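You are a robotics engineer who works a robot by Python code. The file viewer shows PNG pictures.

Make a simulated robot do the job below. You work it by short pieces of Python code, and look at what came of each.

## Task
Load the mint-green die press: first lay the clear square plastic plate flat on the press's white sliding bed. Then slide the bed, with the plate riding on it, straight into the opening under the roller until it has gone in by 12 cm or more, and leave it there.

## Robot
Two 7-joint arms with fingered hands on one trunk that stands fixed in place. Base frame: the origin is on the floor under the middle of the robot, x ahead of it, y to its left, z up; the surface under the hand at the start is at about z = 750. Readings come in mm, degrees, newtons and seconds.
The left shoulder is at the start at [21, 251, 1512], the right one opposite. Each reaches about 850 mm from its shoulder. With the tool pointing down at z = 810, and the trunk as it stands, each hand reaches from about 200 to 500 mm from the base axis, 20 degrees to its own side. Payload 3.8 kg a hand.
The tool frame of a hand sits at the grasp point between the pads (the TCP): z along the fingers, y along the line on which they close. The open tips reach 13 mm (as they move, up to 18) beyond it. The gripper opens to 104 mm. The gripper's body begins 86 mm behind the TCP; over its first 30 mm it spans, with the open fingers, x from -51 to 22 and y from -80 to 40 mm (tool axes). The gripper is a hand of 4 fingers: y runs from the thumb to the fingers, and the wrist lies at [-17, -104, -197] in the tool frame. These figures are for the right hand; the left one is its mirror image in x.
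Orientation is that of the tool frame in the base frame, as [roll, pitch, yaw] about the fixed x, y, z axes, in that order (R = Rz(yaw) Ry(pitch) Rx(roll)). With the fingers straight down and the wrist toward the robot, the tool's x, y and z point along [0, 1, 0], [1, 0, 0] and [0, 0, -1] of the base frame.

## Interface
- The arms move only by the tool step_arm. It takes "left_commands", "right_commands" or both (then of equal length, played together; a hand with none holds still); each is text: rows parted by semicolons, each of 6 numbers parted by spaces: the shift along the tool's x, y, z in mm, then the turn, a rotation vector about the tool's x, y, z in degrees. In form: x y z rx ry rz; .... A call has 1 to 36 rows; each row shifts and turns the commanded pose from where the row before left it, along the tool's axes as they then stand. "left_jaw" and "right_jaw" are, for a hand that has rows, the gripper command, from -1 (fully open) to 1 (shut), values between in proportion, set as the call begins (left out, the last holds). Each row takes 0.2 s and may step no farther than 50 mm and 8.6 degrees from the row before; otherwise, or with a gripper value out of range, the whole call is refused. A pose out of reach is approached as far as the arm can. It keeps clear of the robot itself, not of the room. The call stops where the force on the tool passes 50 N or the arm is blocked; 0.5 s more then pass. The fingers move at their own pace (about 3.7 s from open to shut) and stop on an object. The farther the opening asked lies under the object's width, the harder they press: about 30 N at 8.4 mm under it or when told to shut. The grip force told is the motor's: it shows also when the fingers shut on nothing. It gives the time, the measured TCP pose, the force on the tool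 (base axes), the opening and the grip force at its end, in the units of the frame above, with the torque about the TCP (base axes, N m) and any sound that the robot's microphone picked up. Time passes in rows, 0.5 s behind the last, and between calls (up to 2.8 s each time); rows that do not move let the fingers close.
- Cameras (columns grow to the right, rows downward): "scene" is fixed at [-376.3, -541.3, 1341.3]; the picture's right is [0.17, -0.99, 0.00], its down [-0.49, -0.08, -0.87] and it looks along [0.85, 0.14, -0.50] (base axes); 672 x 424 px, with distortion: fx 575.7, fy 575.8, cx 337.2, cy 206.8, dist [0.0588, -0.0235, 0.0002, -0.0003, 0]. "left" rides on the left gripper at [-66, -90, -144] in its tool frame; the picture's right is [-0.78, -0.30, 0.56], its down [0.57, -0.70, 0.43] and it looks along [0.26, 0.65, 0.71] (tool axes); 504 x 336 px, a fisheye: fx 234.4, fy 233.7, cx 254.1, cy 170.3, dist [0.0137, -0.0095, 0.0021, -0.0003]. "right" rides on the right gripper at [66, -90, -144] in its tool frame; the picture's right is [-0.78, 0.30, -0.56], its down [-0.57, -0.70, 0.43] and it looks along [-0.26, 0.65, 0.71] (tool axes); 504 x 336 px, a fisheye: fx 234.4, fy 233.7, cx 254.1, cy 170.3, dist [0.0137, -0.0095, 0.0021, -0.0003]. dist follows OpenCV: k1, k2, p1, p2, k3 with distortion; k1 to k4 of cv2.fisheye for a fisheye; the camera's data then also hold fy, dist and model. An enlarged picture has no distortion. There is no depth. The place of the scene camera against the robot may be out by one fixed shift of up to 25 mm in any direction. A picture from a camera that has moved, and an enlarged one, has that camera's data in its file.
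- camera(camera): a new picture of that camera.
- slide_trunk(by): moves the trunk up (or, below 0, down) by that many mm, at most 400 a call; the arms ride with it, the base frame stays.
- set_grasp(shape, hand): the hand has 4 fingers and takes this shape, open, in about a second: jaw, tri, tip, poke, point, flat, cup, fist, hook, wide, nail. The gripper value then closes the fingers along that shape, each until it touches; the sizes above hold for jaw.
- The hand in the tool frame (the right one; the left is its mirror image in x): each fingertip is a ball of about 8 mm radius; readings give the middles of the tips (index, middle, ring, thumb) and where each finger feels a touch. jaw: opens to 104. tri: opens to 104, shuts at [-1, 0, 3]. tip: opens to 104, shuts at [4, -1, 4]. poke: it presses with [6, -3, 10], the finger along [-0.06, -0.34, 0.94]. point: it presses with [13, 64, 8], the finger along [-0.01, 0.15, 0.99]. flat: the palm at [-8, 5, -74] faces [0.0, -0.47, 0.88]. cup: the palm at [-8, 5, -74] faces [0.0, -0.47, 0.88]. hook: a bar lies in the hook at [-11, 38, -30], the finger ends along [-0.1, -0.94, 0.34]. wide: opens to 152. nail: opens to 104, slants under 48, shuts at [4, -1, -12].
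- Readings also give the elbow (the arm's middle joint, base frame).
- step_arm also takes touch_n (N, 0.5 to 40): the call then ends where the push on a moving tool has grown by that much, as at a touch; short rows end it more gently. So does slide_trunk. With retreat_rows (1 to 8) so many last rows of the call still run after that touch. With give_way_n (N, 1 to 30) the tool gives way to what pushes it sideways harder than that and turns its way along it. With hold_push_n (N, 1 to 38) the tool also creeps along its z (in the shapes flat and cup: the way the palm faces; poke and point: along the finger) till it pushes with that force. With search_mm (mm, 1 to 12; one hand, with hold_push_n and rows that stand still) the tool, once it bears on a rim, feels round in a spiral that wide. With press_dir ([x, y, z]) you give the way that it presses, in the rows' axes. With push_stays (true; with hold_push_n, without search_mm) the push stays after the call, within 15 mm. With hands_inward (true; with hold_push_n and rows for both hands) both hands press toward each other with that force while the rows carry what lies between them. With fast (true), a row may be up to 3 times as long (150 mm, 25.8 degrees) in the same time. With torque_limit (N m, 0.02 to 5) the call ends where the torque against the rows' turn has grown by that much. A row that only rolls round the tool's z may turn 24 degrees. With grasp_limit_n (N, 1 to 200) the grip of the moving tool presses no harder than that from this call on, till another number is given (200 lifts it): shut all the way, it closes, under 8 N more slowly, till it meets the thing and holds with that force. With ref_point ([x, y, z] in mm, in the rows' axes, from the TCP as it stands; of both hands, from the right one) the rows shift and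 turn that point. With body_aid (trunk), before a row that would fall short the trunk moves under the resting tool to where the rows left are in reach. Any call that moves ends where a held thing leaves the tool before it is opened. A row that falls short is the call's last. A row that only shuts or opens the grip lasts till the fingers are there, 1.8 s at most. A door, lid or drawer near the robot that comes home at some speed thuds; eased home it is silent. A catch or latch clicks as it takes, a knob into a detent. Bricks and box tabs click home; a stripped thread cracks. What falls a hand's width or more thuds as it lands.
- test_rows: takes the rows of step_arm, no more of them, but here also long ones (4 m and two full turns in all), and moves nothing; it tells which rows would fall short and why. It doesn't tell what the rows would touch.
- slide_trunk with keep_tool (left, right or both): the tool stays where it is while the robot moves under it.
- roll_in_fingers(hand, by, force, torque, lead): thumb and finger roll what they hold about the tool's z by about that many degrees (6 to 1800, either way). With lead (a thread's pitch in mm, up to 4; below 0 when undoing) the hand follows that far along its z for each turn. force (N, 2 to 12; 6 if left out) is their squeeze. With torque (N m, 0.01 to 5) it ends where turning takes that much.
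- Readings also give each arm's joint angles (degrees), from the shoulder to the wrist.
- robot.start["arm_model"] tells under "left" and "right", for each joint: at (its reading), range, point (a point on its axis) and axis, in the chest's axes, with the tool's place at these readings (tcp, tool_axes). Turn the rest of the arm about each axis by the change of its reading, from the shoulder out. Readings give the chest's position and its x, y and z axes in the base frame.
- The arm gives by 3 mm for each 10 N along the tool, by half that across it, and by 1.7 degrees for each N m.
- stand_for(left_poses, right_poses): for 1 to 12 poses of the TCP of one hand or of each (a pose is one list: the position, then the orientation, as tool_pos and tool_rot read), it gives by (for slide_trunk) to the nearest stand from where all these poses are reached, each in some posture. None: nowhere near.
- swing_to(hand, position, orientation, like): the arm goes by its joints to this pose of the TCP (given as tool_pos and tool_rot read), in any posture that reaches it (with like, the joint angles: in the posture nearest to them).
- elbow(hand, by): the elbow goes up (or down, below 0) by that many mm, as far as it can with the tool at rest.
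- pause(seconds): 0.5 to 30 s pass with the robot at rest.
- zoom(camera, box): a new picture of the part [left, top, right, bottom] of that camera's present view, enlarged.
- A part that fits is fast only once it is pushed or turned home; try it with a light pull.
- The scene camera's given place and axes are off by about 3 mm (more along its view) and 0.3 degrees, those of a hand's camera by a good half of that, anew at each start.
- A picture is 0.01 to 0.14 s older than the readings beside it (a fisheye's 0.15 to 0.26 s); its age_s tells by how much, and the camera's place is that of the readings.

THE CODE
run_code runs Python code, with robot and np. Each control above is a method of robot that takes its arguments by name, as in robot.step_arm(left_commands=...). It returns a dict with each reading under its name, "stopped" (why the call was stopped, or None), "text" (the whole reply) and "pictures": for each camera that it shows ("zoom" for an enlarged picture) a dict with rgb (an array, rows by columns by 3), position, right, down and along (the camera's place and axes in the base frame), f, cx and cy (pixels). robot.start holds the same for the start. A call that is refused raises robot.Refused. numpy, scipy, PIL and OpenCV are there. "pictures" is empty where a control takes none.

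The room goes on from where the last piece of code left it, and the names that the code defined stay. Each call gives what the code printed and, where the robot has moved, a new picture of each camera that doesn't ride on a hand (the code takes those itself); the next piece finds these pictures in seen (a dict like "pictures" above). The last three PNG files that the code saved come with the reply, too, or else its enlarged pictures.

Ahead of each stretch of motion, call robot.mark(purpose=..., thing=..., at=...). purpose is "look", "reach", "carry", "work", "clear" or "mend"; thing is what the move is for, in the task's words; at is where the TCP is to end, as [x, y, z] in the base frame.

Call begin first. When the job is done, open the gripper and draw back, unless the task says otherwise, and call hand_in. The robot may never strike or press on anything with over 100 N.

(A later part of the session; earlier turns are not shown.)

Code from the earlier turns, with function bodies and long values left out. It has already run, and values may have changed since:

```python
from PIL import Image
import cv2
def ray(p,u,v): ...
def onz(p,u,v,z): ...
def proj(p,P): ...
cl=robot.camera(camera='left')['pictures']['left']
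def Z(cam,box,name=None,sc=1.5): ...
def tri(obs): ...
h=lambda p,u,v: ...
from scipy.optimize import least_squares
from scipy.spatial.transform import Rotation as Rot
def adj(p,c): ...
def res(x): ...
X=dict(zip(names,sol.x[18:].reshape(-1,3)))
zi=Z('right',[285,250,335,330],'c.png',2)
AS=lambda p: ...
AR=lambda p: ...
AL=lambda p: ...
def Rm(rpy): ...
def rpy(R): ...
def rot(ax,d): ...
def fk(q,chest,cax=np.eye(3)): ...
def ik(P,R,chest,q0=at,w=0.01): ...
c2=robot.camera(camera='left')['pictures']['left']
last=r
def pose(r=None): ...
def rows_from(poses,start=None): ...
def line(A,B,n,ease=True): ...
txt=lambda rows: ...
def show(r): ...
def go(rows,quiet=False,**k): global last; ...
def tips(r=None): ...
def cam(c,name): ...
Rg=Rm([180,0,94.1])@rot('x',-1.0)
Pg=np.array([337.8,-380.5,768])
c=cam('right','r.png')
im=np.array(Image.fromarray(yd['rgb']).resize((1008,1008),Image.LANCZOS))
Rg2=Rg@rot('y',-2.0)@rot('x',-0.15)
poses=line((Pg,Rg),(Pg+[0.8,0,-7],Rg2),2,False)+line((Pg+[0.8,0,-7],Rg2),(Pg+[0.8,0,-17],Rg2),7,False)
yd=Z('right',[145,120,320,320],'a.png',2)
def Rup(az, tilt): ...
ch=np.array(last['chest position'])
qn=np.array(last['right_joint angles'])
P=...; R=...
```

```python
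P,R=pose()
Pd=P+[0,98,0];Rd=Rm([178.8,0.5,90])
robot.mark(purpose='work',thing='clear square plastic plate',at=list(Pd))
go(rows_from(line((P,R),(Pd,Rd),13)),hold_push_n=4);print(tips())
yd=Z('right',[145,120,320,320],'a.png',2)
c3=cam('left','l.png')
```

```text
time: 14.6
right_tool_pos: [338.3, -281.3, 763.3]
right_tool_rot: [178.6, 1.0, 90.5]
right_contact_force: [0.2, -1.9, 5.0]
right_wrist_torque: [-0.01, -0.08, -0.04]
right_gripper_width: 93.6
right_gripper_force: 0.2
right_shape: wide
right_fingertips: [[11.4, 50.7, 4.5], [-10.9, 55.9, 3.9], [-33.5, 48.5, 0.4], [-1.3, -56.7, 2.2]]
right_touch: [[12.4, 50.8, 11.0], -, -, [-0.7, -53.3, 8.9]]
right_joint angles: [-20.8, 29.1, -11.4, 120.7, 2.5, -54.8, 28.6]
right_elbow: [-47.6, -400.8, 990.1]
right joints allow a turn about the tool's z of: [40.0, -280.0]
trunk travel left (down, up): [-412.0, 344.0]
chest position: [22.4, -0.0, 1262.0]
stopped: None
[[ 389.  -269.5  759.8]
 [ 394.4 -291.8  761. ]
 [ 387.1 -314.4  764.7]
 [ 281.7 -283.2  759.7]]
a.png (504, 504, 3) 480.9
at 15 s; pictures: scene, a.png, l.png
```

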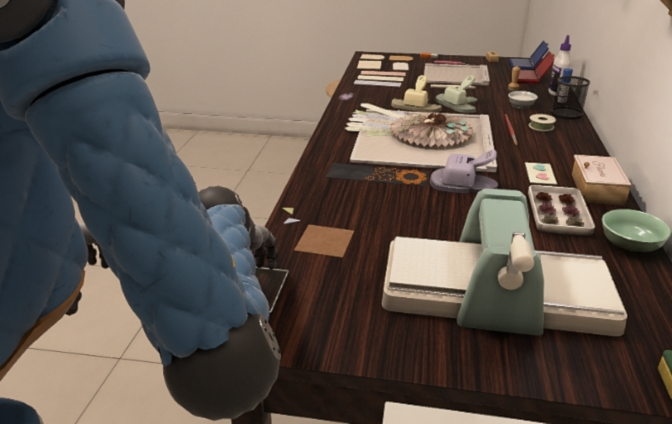

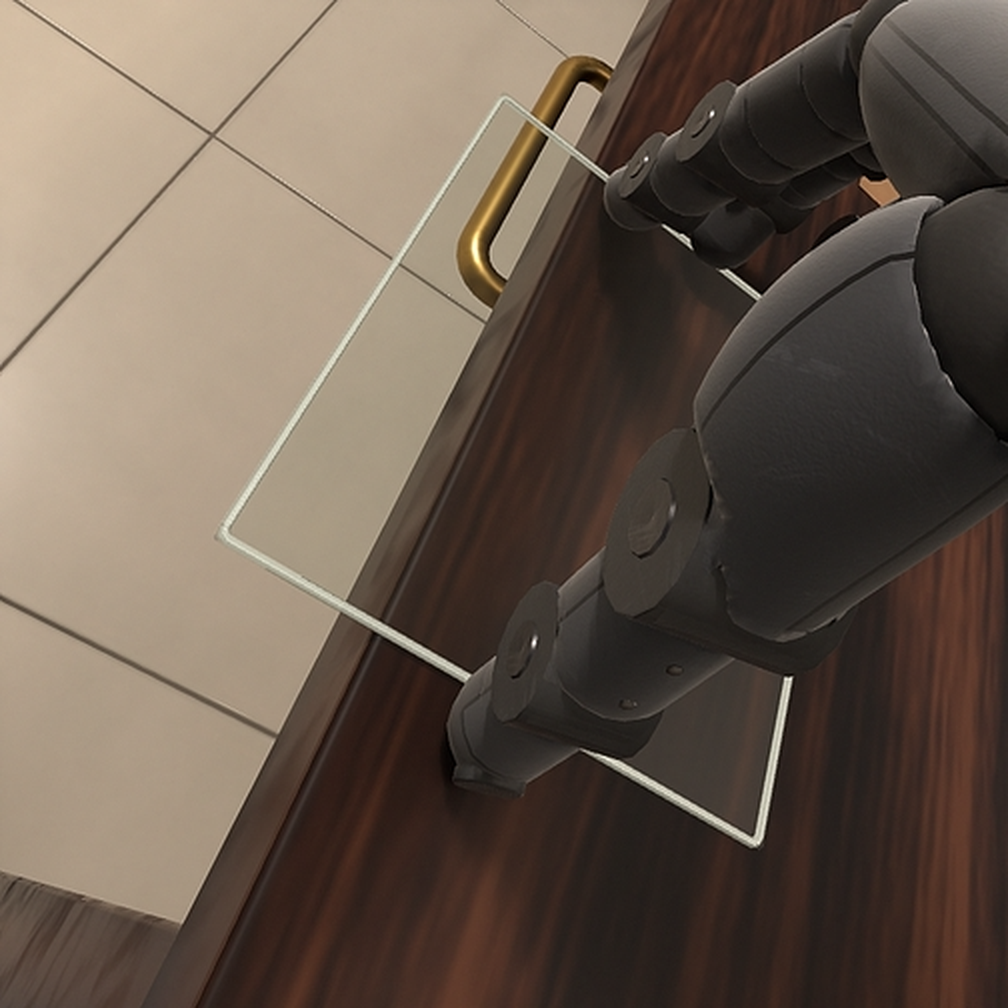

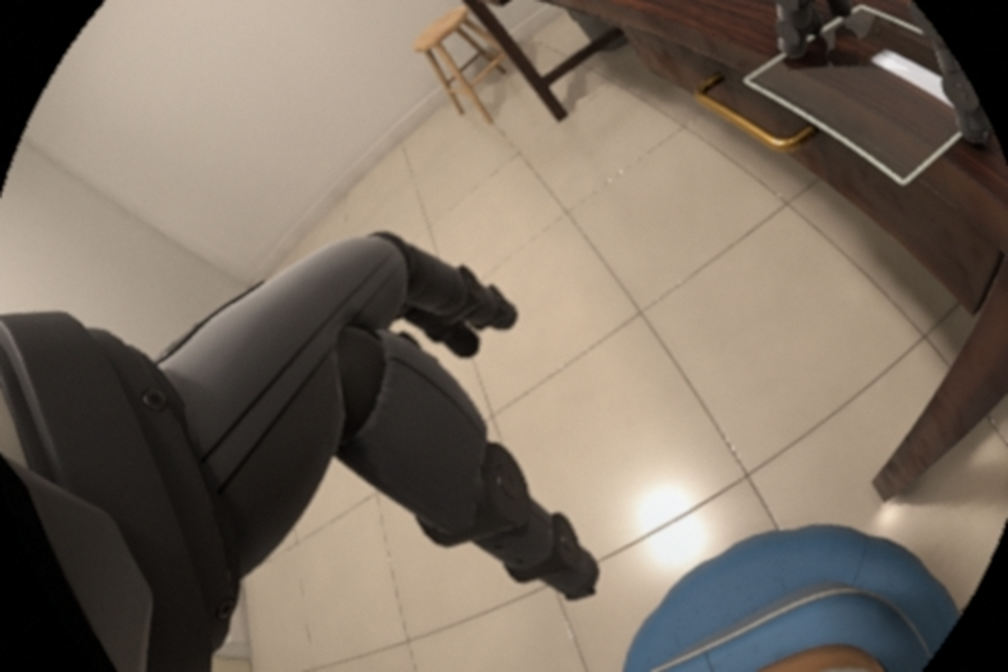

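```python
PC=[onz(*h(AR(yd),*uv),752) for uv in [(505,101),(224,533),(757,843)]];print(PC)
print([onz(*h(AL(c3),*uv),752) for uv in [(747,80),(904,182)]])
print('edge',[onz(*h(AR(yd),*uv),749.5) for uv in [(672,0),(374,632),(192,1000)]])
from scipy.interpolate import CubicSpline
from scipy.spatial.transform import Slerp
def smooth(t): return t*t*(3-2*t)
def bez(pts,t):
    pts=[np.array(p,float) for p in pts]
    while len(pts)>1: pts=[a+(b-a)*t for a,b in zip(pts[:-1],pts[1:])]
    return pts[0]
def slerp(R,R2,t): return R@Rot.from_rotvec(Rot.from_matrix(R.T@R2).as_rotvec()*t).as_matrix()
P,R=pose()
PL=np.array(last['left_tool_pos']);RL=Rm(last['left_tool_rot'])
for az in (-90,-80,-70):
    R2=Rup(az,3)
    ps=[(P+[0,0,40],R),(np.array([335,-230,830.]),slerp(R,R2,.4)),(np.array([330,-190,800.]),slerp(R,R2,.8)),(np.array([330,-195,752.]),R2),(np.array([338,-245,752.]),R2),(np.array([338,-245,830.]),Rup(az,10)),(np.array([404,-498,830.]),Rup(az,10)),(np.array([404,-498,800.]),Rup(az,10))]
    ls=[(PL+[0,100,0],RL)]+[(PL+[0,230,0],RL)]*7
    print(az,robot.test_rows(right_commands=txt(rows_from(ps)),left_commands=txt(rows_from(ls,(PL,RL))))['text'])
```

```text
[array([ 396.4, -234. ,  752. ]), array([ 290. , -232.2,  752. ]), array([ 288.6, -339. ,  752. ])]
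[array([ 397.5, -233.8,  752. ]), array([ 290.7, -232.2,  752. ])]
edge [array([ 471.8, -259.3,  749.5]), array([ 288.9, -260. ,  749.5]), array([ 242.2, -259.2,  749.5])]
-90 every row is in reach
left fingertips at the last pose, as now bent (base frame): [[354.0, 175.0, 761.0], [355.0, 198.0, 760.0], [355.0, 222.0, 764.0], [235.0, 187.0, 763.0]]
right fingertips at the last pose, as now bent (base frame): [[391.0, -493.0, 745.0], [413.0, -491.0, 740.0], [436.0, -488.0, 748.0], [403.0, -509.0, 852.0]]
-80 every row is in reach
left fingertips at the last pose, as now bent (base frame): [[354.0, 175.0, 761.0], [355.0, 198.0, 760.0], [355.0, 222.0, 764.0], [235.0, 187.0, 763.0]]
right fingertips at the last pose, as now bent (base frame): [[390.0, -495.0, 745.0], [412.0, -489.0, 740.0], [434.0, -483.0, 748.0], [405.0, -509.0, 852.0]]
-70 every row is in reach
left fingertips at the last pose, as now bent (base frame): [[354.0, 175.0, 761.0], [355.0, 198.0, 760.0], [355.0, 222.0, 764.0], [235.0, 187.0, 763.0]]
right fingertips at the last pose, as now bent (base frame): [[390.0, -497.0, 745.0], [410.0, -488.0, 740.0], [431.0, -477.0, 748.0], [407.0, -508.0, 852.0]]
at 15 s; pictures: scene
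```

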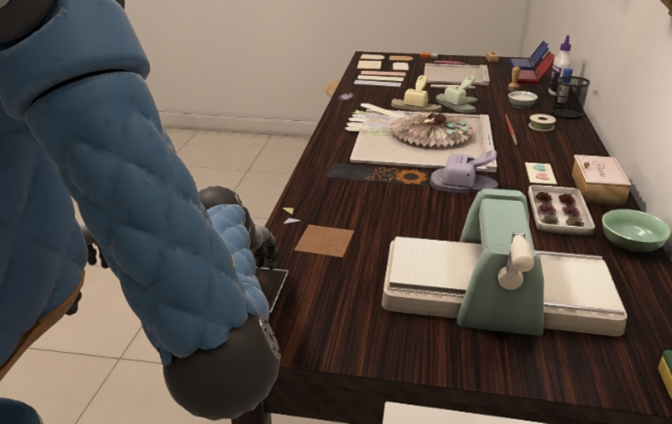

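```python
P,R=pose()
R2=Rup(-84,1.5);Ppre=np.array([340,-203,752.])
robot.mark(purpose='clear',thing='clear square plastic plate',at=list(P+[0,10,32]))
ps=[(P+d,R) for d in ([0,2.5,0],[0,5,0],[0,5,1],[0,5,6],[0,5.5,14],[0,7,22],[0,8.5,28],[0,10,32])]
ls=line((PL,RL),(PL+[0,210,0],RL),8)
go(rows_from(ps),left_commands=txt(rows_from(ls,(PL,RL))),quiet=True);print(last['stopped'],last['right_tool_pos'],last['left_tool_pos'])
P1=ps[-1][0]
N=22;ps=[]
for i in range(1,N+1):
    t=smooth(i/N)
    ps.append((bez([P1,P1+[0,45,25],Ppre+[0,20,40],Ppre],t),slerp(R,R2,t)))
rows=rows_from(ps,(P1,R));print(max(np.linalg.norm(w[3:]) for w in rows))
# clearance of the hand's box to the plate/table (y<-226, z<753)
box=np.array([[x,y,z] for x in(-51,25) for y in(-69,0,62) for z in(-129,-60,18)])
print([round(min(max(w[1]+226,w[2]-753) for w in box@r_.T+p_)) for p_,r_ in ps])
print(robot.test_rows(right_commands=txt(rows))['text'])
```

```text
stopped in row 7 (right hand): the held thing left the tool; the commanded pose is now the measured one [338.1, -272.0, 781.8] [295.9, 133.9, 763.4]
8.334536749049148
[23, 25, 23, 22, 19, 15, 19, 26, 24, 18, 11, 3, 8, 12, 16, 14, 12, 9, 7, 5, 3, 2]
every row is in reach
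right fingertips at the last pose, as now bent (base frame): [[328.0, -209.0, 686.0], [351.0, -205.0, 681.0], [374.0, -199.0, 681.0], [341.0, -208.0, 797.0]]
at 16 s; pictures: scene
```

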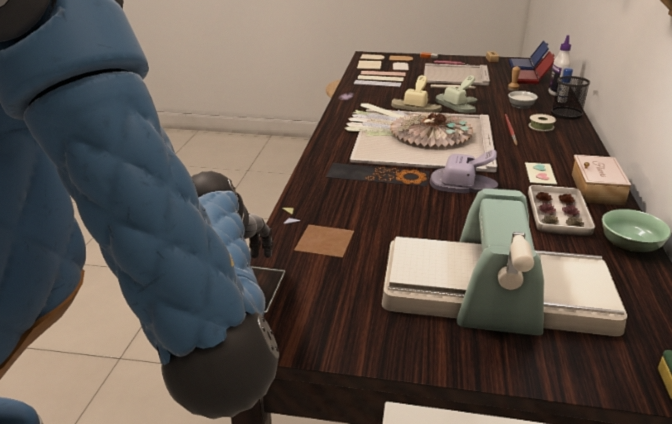

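```python
show(last)
yd=Z('right',[145,120,320,320],'a.png',2)
c3=cam('left','l.png')
```

```text
time: 16.1
right_tool_pos: [338.1, -272.0, 781.8]
right_tool_rot: [179.2, 0.7, 89.8]
right_contact_force: [0.0, 0.0, -0.1]
right_wrist_torque: [-0.05, 0.01, -0.02]
right_gripper_width: 93.5
right_gripper_force: 0.0
right_shape: wide
right_fingertips: [[11.7, 52.6, 4.8], [-10.9, 58.1, 3.4], [-35.1, 57.4, 0.3], [0.0, -57.9, 1.6]]
right_joint angles: [-20.4, 28.9, -11.3, 124.5, 3.1, -59.5, 28.8]
right_elbow: [-45.9, -401.5, 986.7]
left joints allow a turn about the tool's z of: [300.0, -60.0]
right joints allow a turn about the tool's z of: [50.0, -280.0]
trunk travel left (down, up): [-412.0, 344.0]
chest position: [22.5, 0.2, 1261.2]
stopped in row 7 (right hand): the held thing left the tool; the commanded pose is now the measured one
stopped: stopped in row 7 (right hand): the held thing left the tool; the commanded pose is now the measured one
a.png (504, 504, 3) 480.9
at 19 s; pictures: a.png, l.png
```

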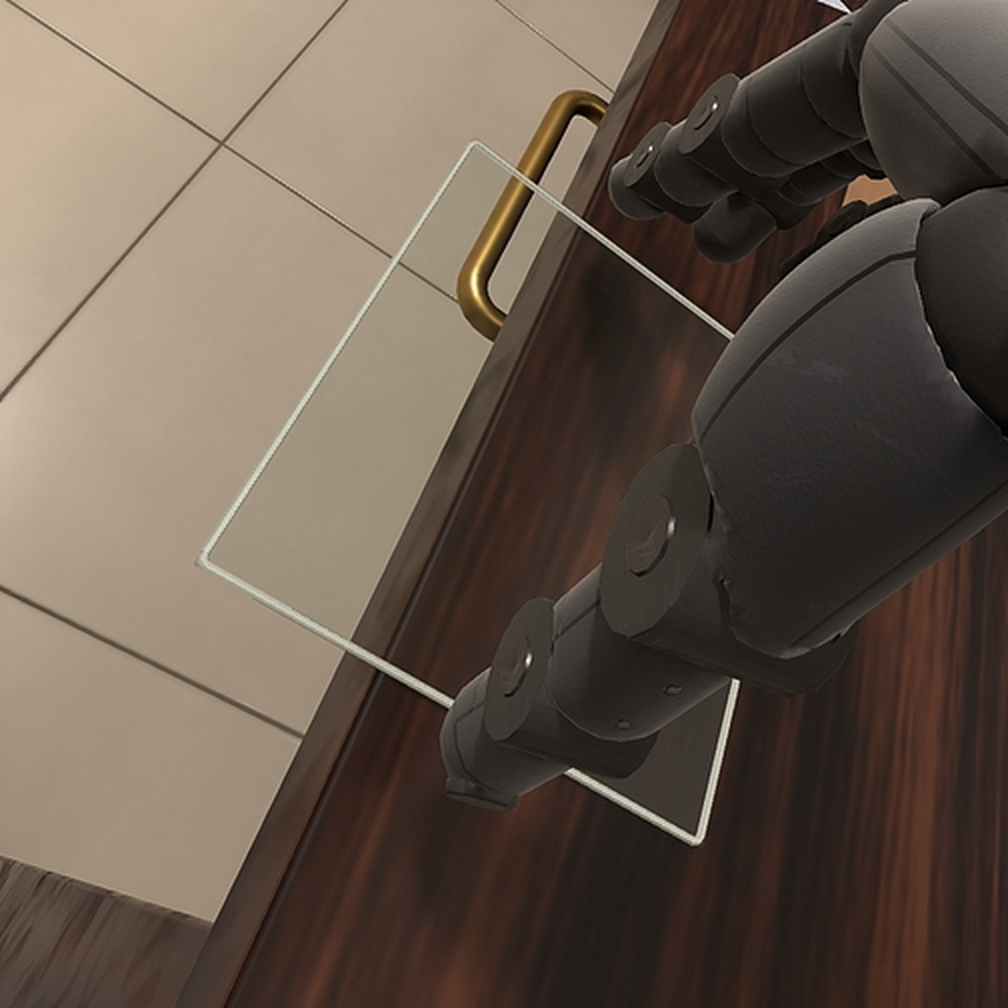

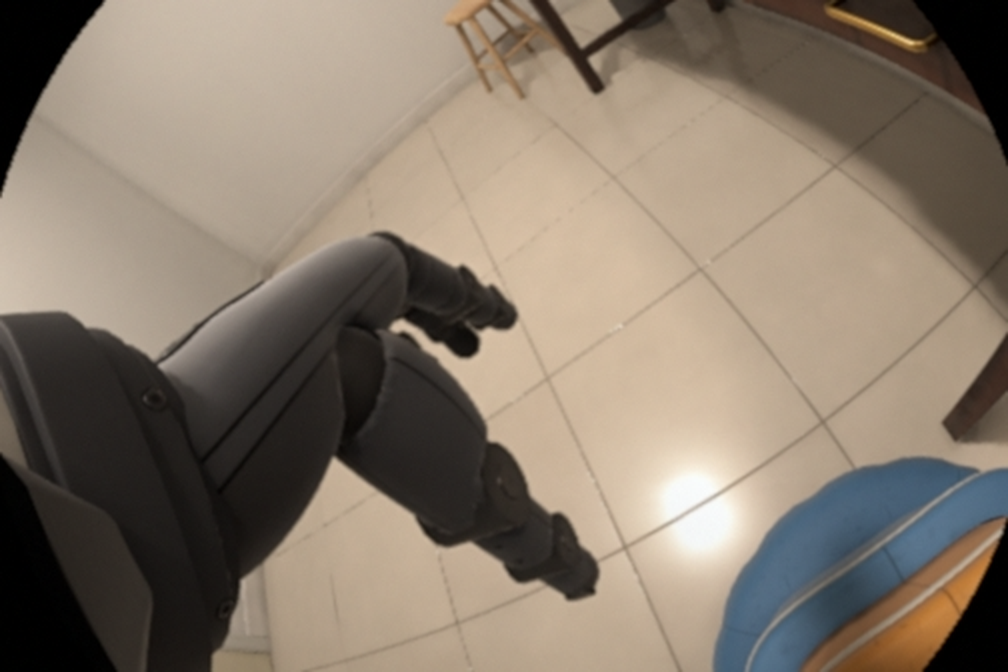

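```python
PC=[onz(*h(AR(yd),*uv),752) for uv in [(474,145),(204,560),(698,841)]];print(PC)
P1,R=pose();Ppre=np.array([340,-199,752.])
N=23;ps=[]
for i in range(1,N+1):
    t=smooth(i/N)
    ps.append((bez([P1,P1+[0,55,45],Ppre+[0,22,45],Ppre],t),slerp(R,R2,t)))
rows=rows_from(ps,(P1,R))
clr=[round(min(max(w[1]+226,w[2]-753) for w in box@r_.T+p_)) for p_,r_ in ps];print(clr)
t=robot.test_rows(right_commands=txt(rows))['text'];print(t)
if t.startswith('every') and min(clr)>3:
    robot.mark(purpose='reach',thing='clear square plastic plate',at=[342,-242,751])
    go(rows,right_jaw=1-2*28/152);print(tips())
    c=cam('right','r.png')
    yd=Z('right',[170,110,340,300],'a.png',2)
    ye=Z('left',[440,0,504,60],'b.png',2)
```

```text
[array([ 397.1, -228.1,  752. ]), array([ 290.4, -225.7,  752. ]), array([ 288.2, -332.9,  752. ])]
[11, 12, 12, 12, 12, 12, 20, 27, 25, 22, 17, 10, 9, 15, 19, 21, 19, 16, 13, 11, 8, 7, 6]
every row is in reach
right fingertips at the last pose, as now bent (base frame): [[328.0, -204.0, 697.0], [351.0, -201.0, 694.0], [374.0, -195.0, 694.0], [340.0, -204.0, 811.0]]
time: 26.2
right_tool_pos: [340.0, -200.2, 751.8]
right_tool_rot: [-91.6, 0.0, -173.9]
right_contact_force: [-0.1, -0.2, 0.2]
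right_wrist_torque: [-0.02, -0.01, 0.04]
right_gripper_width: 27.6
right_gripper_force: 0.0
right_shape: wide
right_fingertips: [[9.2, 22.5, 3.3], [-11.2, 21.9, 3.3], [-31.6, 21.8, -0.1], [0.3, -22.4, 3.3]]
right_joint angles: [39.7, 5.4, -90.1, 66.2, 19.6, -114.2, -24.3]
right_elbow: [234.5, -250.4, 1001.4]
right joints allow a turn about the tool's z of: [110.0, -40.0]
trunk travel left (down, up): [-412.0, 344.0]
chest position: [24.4, 0.7, 1262.0]
stopped: None
[[ 331.1 -203.8  729.2]
 [ 351.4 -201.7  729.8]
 [ 371.3 -196.1  730. ]
 [ 340.1 -204.1  774.1]]
a.png (504, 504, 3) 544.1
b.png (504, 504, 3) 341.4
at 26 s; pictures: scene, r.png, a.png, b.png
```

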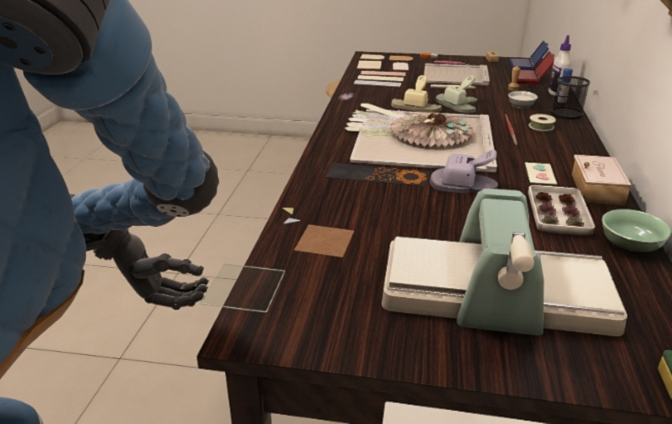

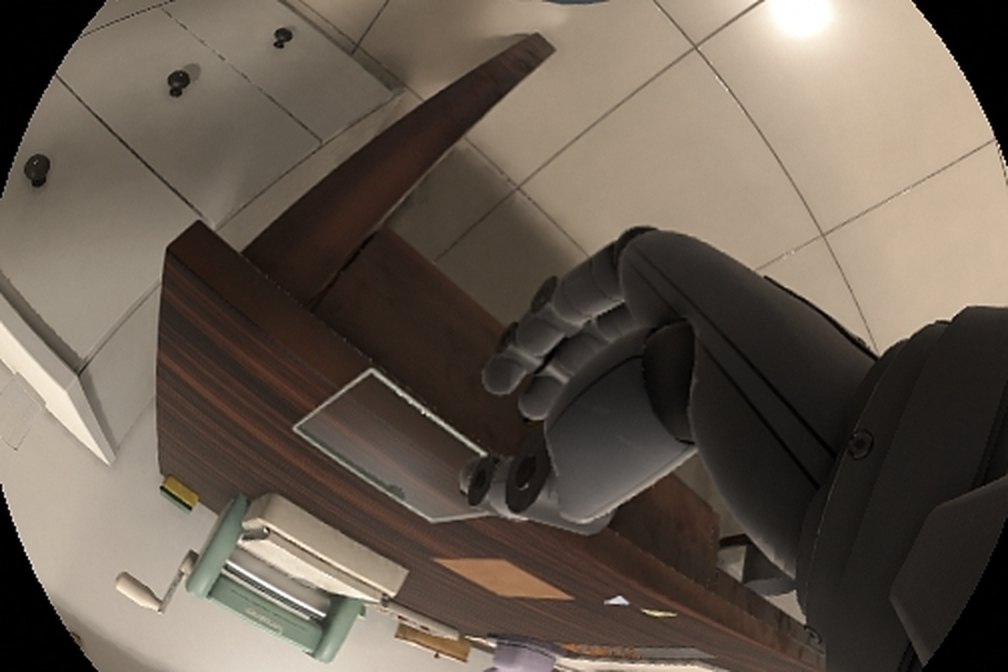

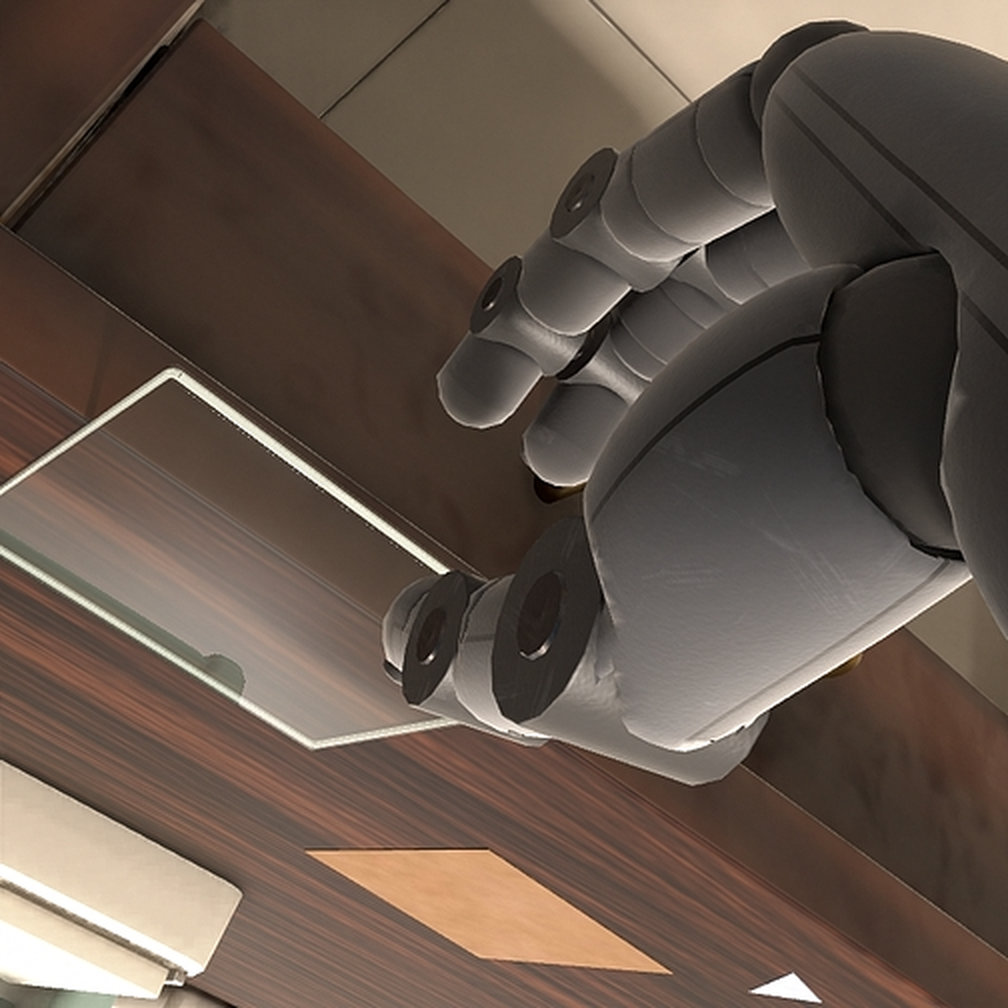

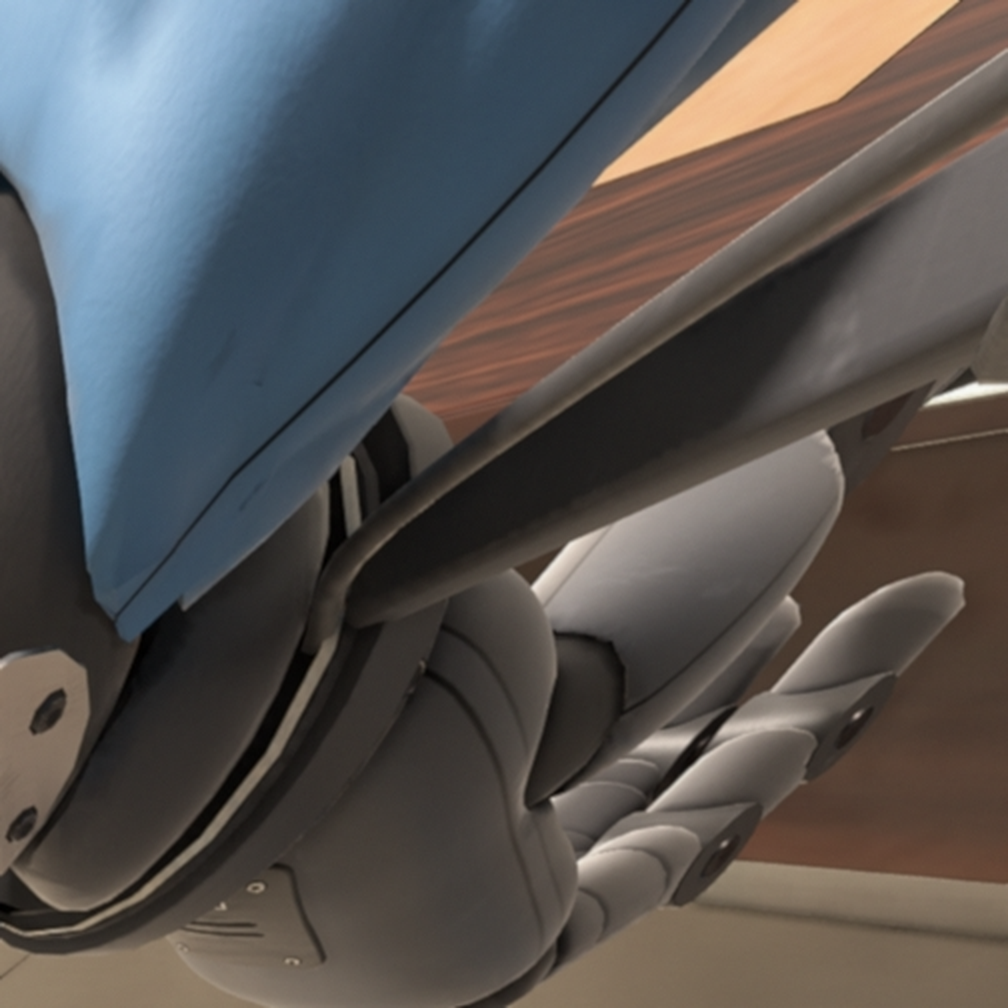

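```python
wa=Z('scene',[105,225,235,320],'a.png',2)
wb=Z('right',[100,250,200,325],'b.png',2)
print(tri([h(AR(yd),175,373),(AS(seen['scene']),198,305)]),onz(*h(AR(yd),175,373),752),onz(*h(AR(yd),316,746),752))
print(proj(AS(wa),tips())*2+.5)
```

```text
a.png (422, 672, 3) 2568.4
b.png (504, 504, 3) 724.9
(array([ 289.1, -222.8,  749.3]), array([1.3, 1.3])) [ 287.1 -216.7  752. ] [ 385.8 -317.9  752. ]
[[913.7 647.2]
 [942.2 576.3]
 [952.5 508.9]
 [903.5 424.1]]
at 26 s; pictures: a.png, b.png
```

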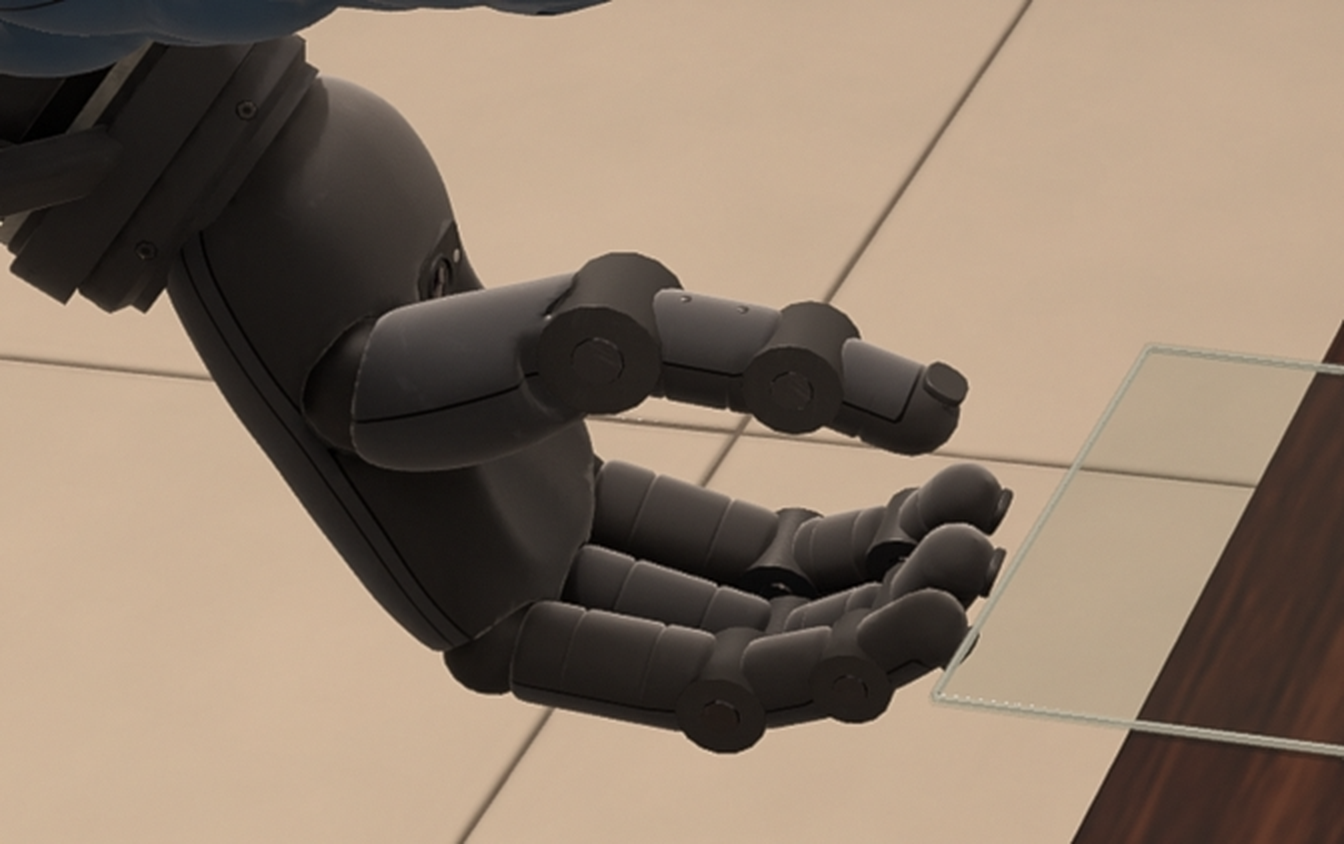

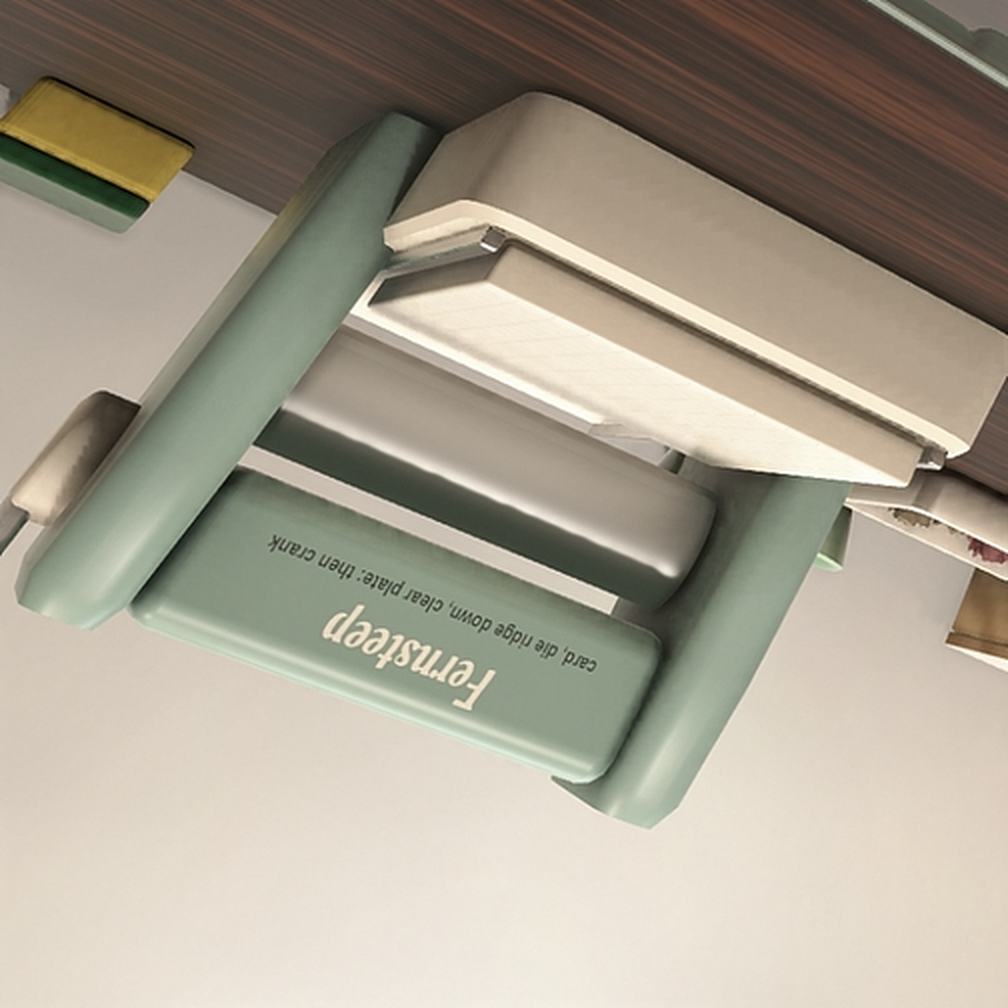

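```python
wc=Z('right',[135,165,290,275],None)
im=np.array(Image.fromarray(wc['rgb']).resize((1008,1008),Image.LANCZOS))
P,R=pose();print(P+R@[66,-90,-144],wc['position'])
PC4=np.array([PC[0],PC[1],PC[2],PC[0]+PC[2]-PC[1]])
for u in proj(wc,np.r_[tips(),PC4]): cv2.circle(im,tuple(int(a) for a in u*2+.5),4,(255,0,0),1)
Image.fromarray(im).save('a.png')
print(proj(wb,[X['Bnear'],X['Bfar']])*2+.5)
print([onz(*h(AS(wa),*uv),752) for uv in [(1149,348),(936,696)]],[onz(*h(AS(wa),*uv),749.5) for uv in [(1340,325),(1073,843)]])
```

```text
None (504, 504, 3) 658.8
[259.3 -66.6 845.8] [259.8 -66.5 845. ]
[[480.  303.3]
 [907.3 508.3]]
[array([ 399.3, -228.4,  752. ]), array([ 292.6, -226. ,  752. ])] [array([ 416.1, -261.5,  749.5]), array([ 262.1, -262. ,  749.5])]
at 26 s; pictures: a.png
```

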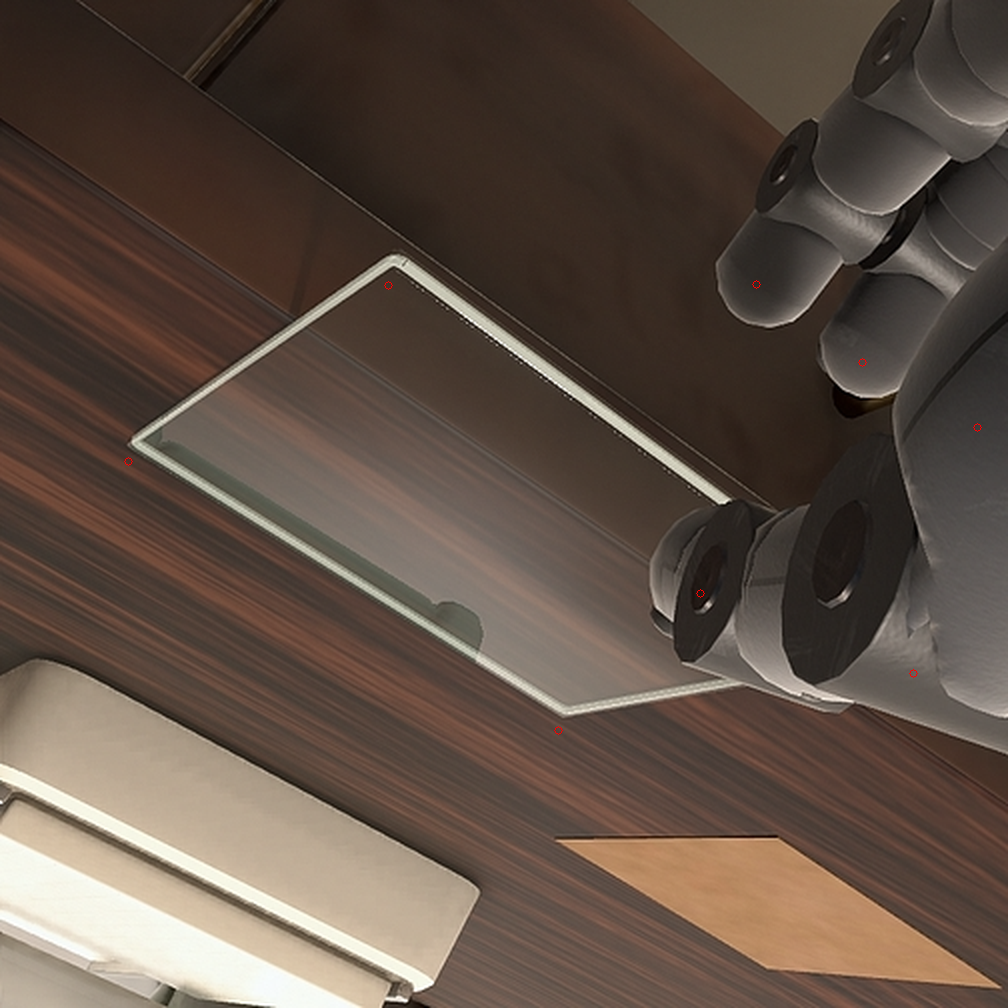

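```python
def fit_shift(obs,rs=0.25):
    def f(c):
        return np.r_[np.concatenate([proj(adj(p,c),Pw)[0]-[u,v] for (p,u,v),Pw in obs]),c[3:]/rs,c[:3]/10]
    so=least_squares(f,np.zeros(6));return so.x,so.fun[:-6]
PC4s=PC4+[1,0,0.3]
print(fit_shift([(h(wc,399,261),PC4s[1]),(h(wc,135,442),PC4s[2]),(h(wc,564,712),PC4s[3]),(h(wb,490,281),X['Bnear']),(h(wb,909,487),X['Bfar'])]))
def on_tool_x(p,u,v,x,P,R):
    o,d=ray(p,u,v);o=R.T@(o-P);d=R.T@d;return o+d*(x-o[0])/d[0]
for n,uv,x in [('tip',(925,630),9),('dip',(850,686),20),('pip',(721,713),22),('pip low',(726,753),22),('mcp low',(490,693),15),('nail',(980,640),9),('th ip',(792,390),10),('th mp',(598,362),13)]:
    print(n,on_tool_x(*h(AS(wa),*uv),x,P+[1,-1.5,3.5],R))
print('housing bottom',tri([h(AR(zi),482,815),h(adj(wb,np.array([0,0,4.5,0,0,0])),237,470)]))
```

```text
(array([ 1.8, -0.2,  3.5, -0.1, -0. , -0. ]), array([-0.7,  0.1,  1.6,  0. , -0.2, -0.2, -1.7, -0. ,  1. ,  0.1]))
tip [ 9.  22.6  4. ]
dip [20.  27.8 -7.5]
pip [ 22.   34.4 -31.8]
pip low [ 22.  44. -32.]
mcp low [ 15.   38.9 -78.3]
nail [ 9.  24.3 14.2]
th ip [ 10.  -31.9 -14.9]
th mp [ 13.  -37.9 -48.7]
housing bottom (array([ 333.5, -657.3,  843.7]), array([1.2, 1.2]))
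at 26 s; pictures: none, as the robot has not moved
```

```python
P,R=pose();P=P+[0.4,0,-0.7]
Pp=np.array([343,-240,748.0]);Rp=Rup(-84,0.5)
go(rows_from(line((P,R),(Pp,Rp),6),(P,R)),quiet=True);print(last['stopped'],last['right_tool_pos'],last['right_contact_force'])
if not last['stopped'] and np.linalg.norm(pose()[0]-Pp)<4:
    go([np.zeros(6)],right_jaw=1,grasp_limit_n=15);print(tips())
wa=Z('scene',[150,235,295,325],'a.png',2)
wc=Z('right',[135,135,310,275],'b.png',2)
```

```text
None [342.5, -242.3, 748.6] [-0.5, 0.5, 0.0]
time: 29.6
right_tool_pos: [342.6, -242.2, 749.0]
right_tool_rot: [-90.5, -0.2, -174.0]
right_contact_force: [-0.3, 0.3, 0.7]
right_mean force: [-0.04, -0.06, 0.47]
right_wrist_torque: [-0.03, 0.11, 0.01]
right_gripper_width: 0.6
right_gripper_force: 15.3
right_shape: wide
right_fingertips: [[7.5, 4.4, 3.4], [-11.0, 5.4, 2.3], [-29.7, 4.9, 1.6], [-0.9, -9.8, 2.5]]
right_touch: [[6.5, -1.1, 3.2], [-11.4, -0.8, 3.7], [-29.7, -1.3, 1.7], [0.1, -3.2, 1.9]]
right_joint angles: [39.6, 11.3, -90.4, 70.3, 19.1, -113.3, -25.1]
right_elbow: [231.5, -285.6, 1004.5]
right joints allow a turn about the tool's z of: [120.0, -50.0]
trunk travel left (down, up): [-412.0, 344.0]
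chest position: [24.3, 0.5, 1262.0]
stopped: None
[[ 335.5 -246.3  744.6]
 [ 353.8 -243.3  743.5]
 [ 372.3 -240.6  744. ]
 [ 343.8 -244.7  758.8]]
a.png (422, 672, 3) 2688.9
b.png (504, 504, 3) 586.0
at 30 s; pictures: scene, a.png, b.png
```

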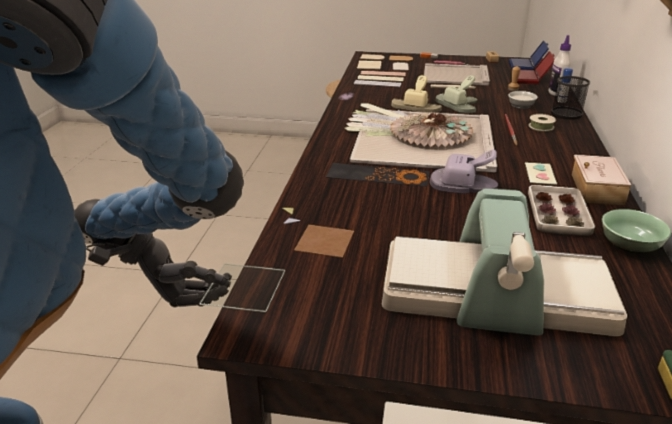

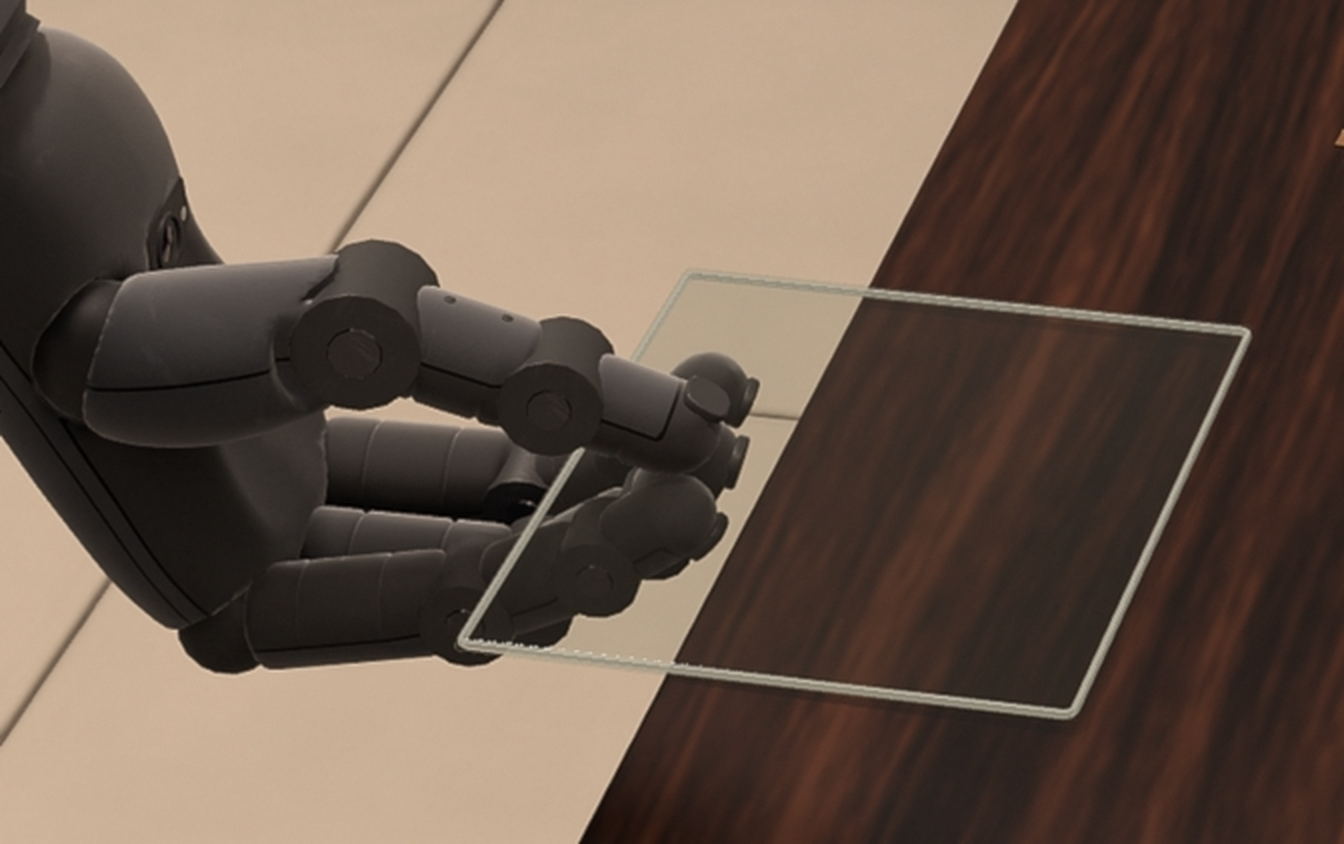

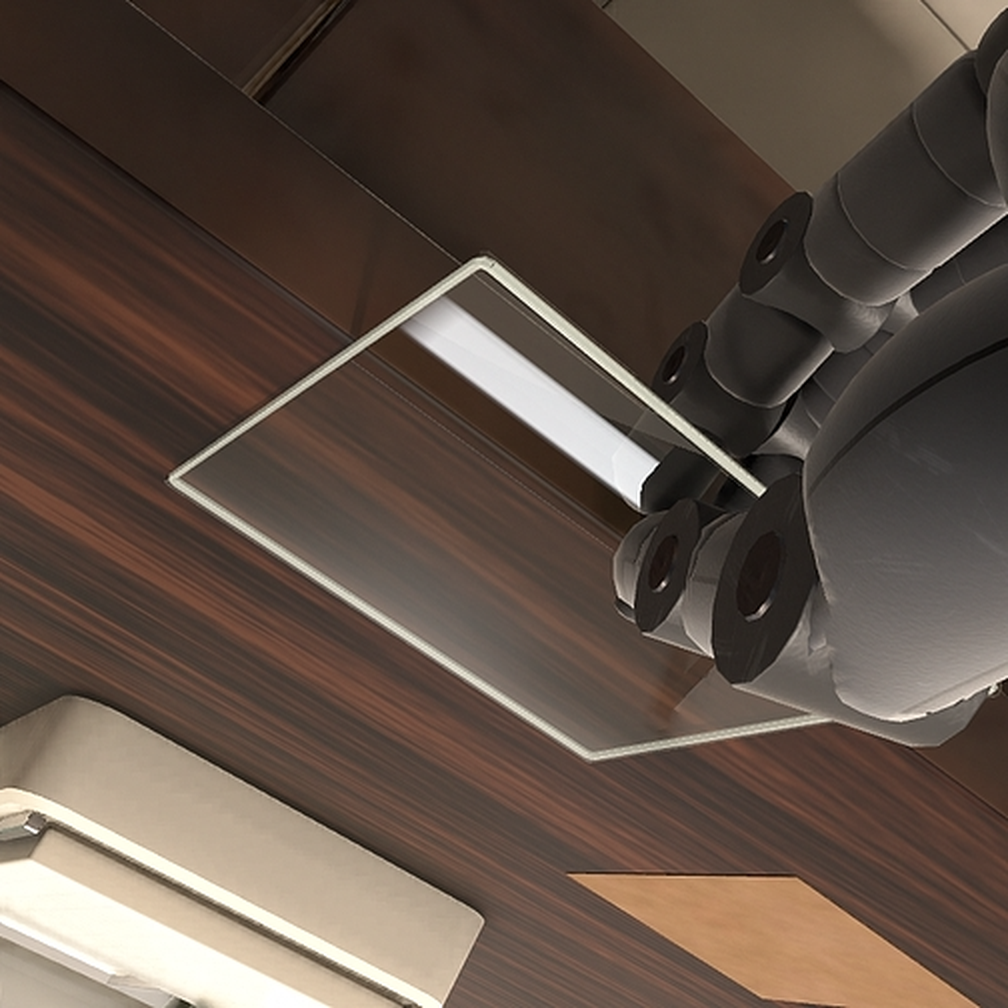

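```python
P,R=pose()
robot.mark(purpose='carry',thing='clear square plastic plate',at=[403,-493,795])
Pm=np.array([385,-385,826.]);Rm_=Rup(-82.7,2)
N=13;ps=[(bez([P,P+[0,4,60],P+[0,-15,82],Pm],smooth(i/N)),slerp(R,Rm_,smooth(i/N))) for i in range(1,N+1)]
print(np.array([p for p,_ in ps]))
go(rows_from(ps))
wa=Z('scene',[250,190,480,335],'a.png',2)
wc=Z('right',[100,160,290,325],'b.png',2)
```

```text
[[ 342.6 -242.   752. ]
 [ 342.6 -241.7  760. ]
 [ 342.7 -242.1  771.3]
 [ 343.1 -244.   784. ]
 [ 344.1 -248.8  796.4]
 [ 346.3 -257.8  807.3]
 [ 349.9 -271.8  815.8]
 [ 355.4 -290.9  821.7]
 [ 362.3 -314.1  825.1]
 [ 370.  -338.9  826.5]
 [ 377.4 -361.9  826.6]
 [ 382.9 -378.6  826.2]
 [ 385.  -385.   826. ]]
time: 33.4
right_tool_pos: [384.4, -383.2, 825.5]
right_tool_rot: [-92.0, 0.1, -172.9]
right_contact_force: [0.6, 1.0, -0.5]
right_wrist_torque: [0.02, -0.02, 0.01]
right_gripper_width: 0.0
right_gripper_force: 15.2
right_shape: wide
right_fingertips: [[6.6, 5.6, 4.6], [-11.0, 5.4, 2.3], [-30.2, 2.3, -0.1], [-0.1, -8.8, 3.2]]
right_touch: [[8.4, 0.1, 3.4], [-11.4, -0.5, 3.4], [-29.5, -2.7, -0.2], [-0.2, -2.8, 2.9]]
right_joint angles: [69.2, 32.8, -118.6, 93.7, 44.6, -101.2, -16.6]
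right_elbow: [296.8, -402.6, 1129.3]
right joints allow a turn about the tool's z of: [70.0, -80.0]
trunk travel left (down, up): [-412.0, 344.0]
chest position: [23.3, -0.6, 1261.5]
stopped: None
a.png (422, 672, 3) 1682.5
b.png (504, 504, 3) 449.8
at 33 s; pictures: scene, a.png, b.png
```

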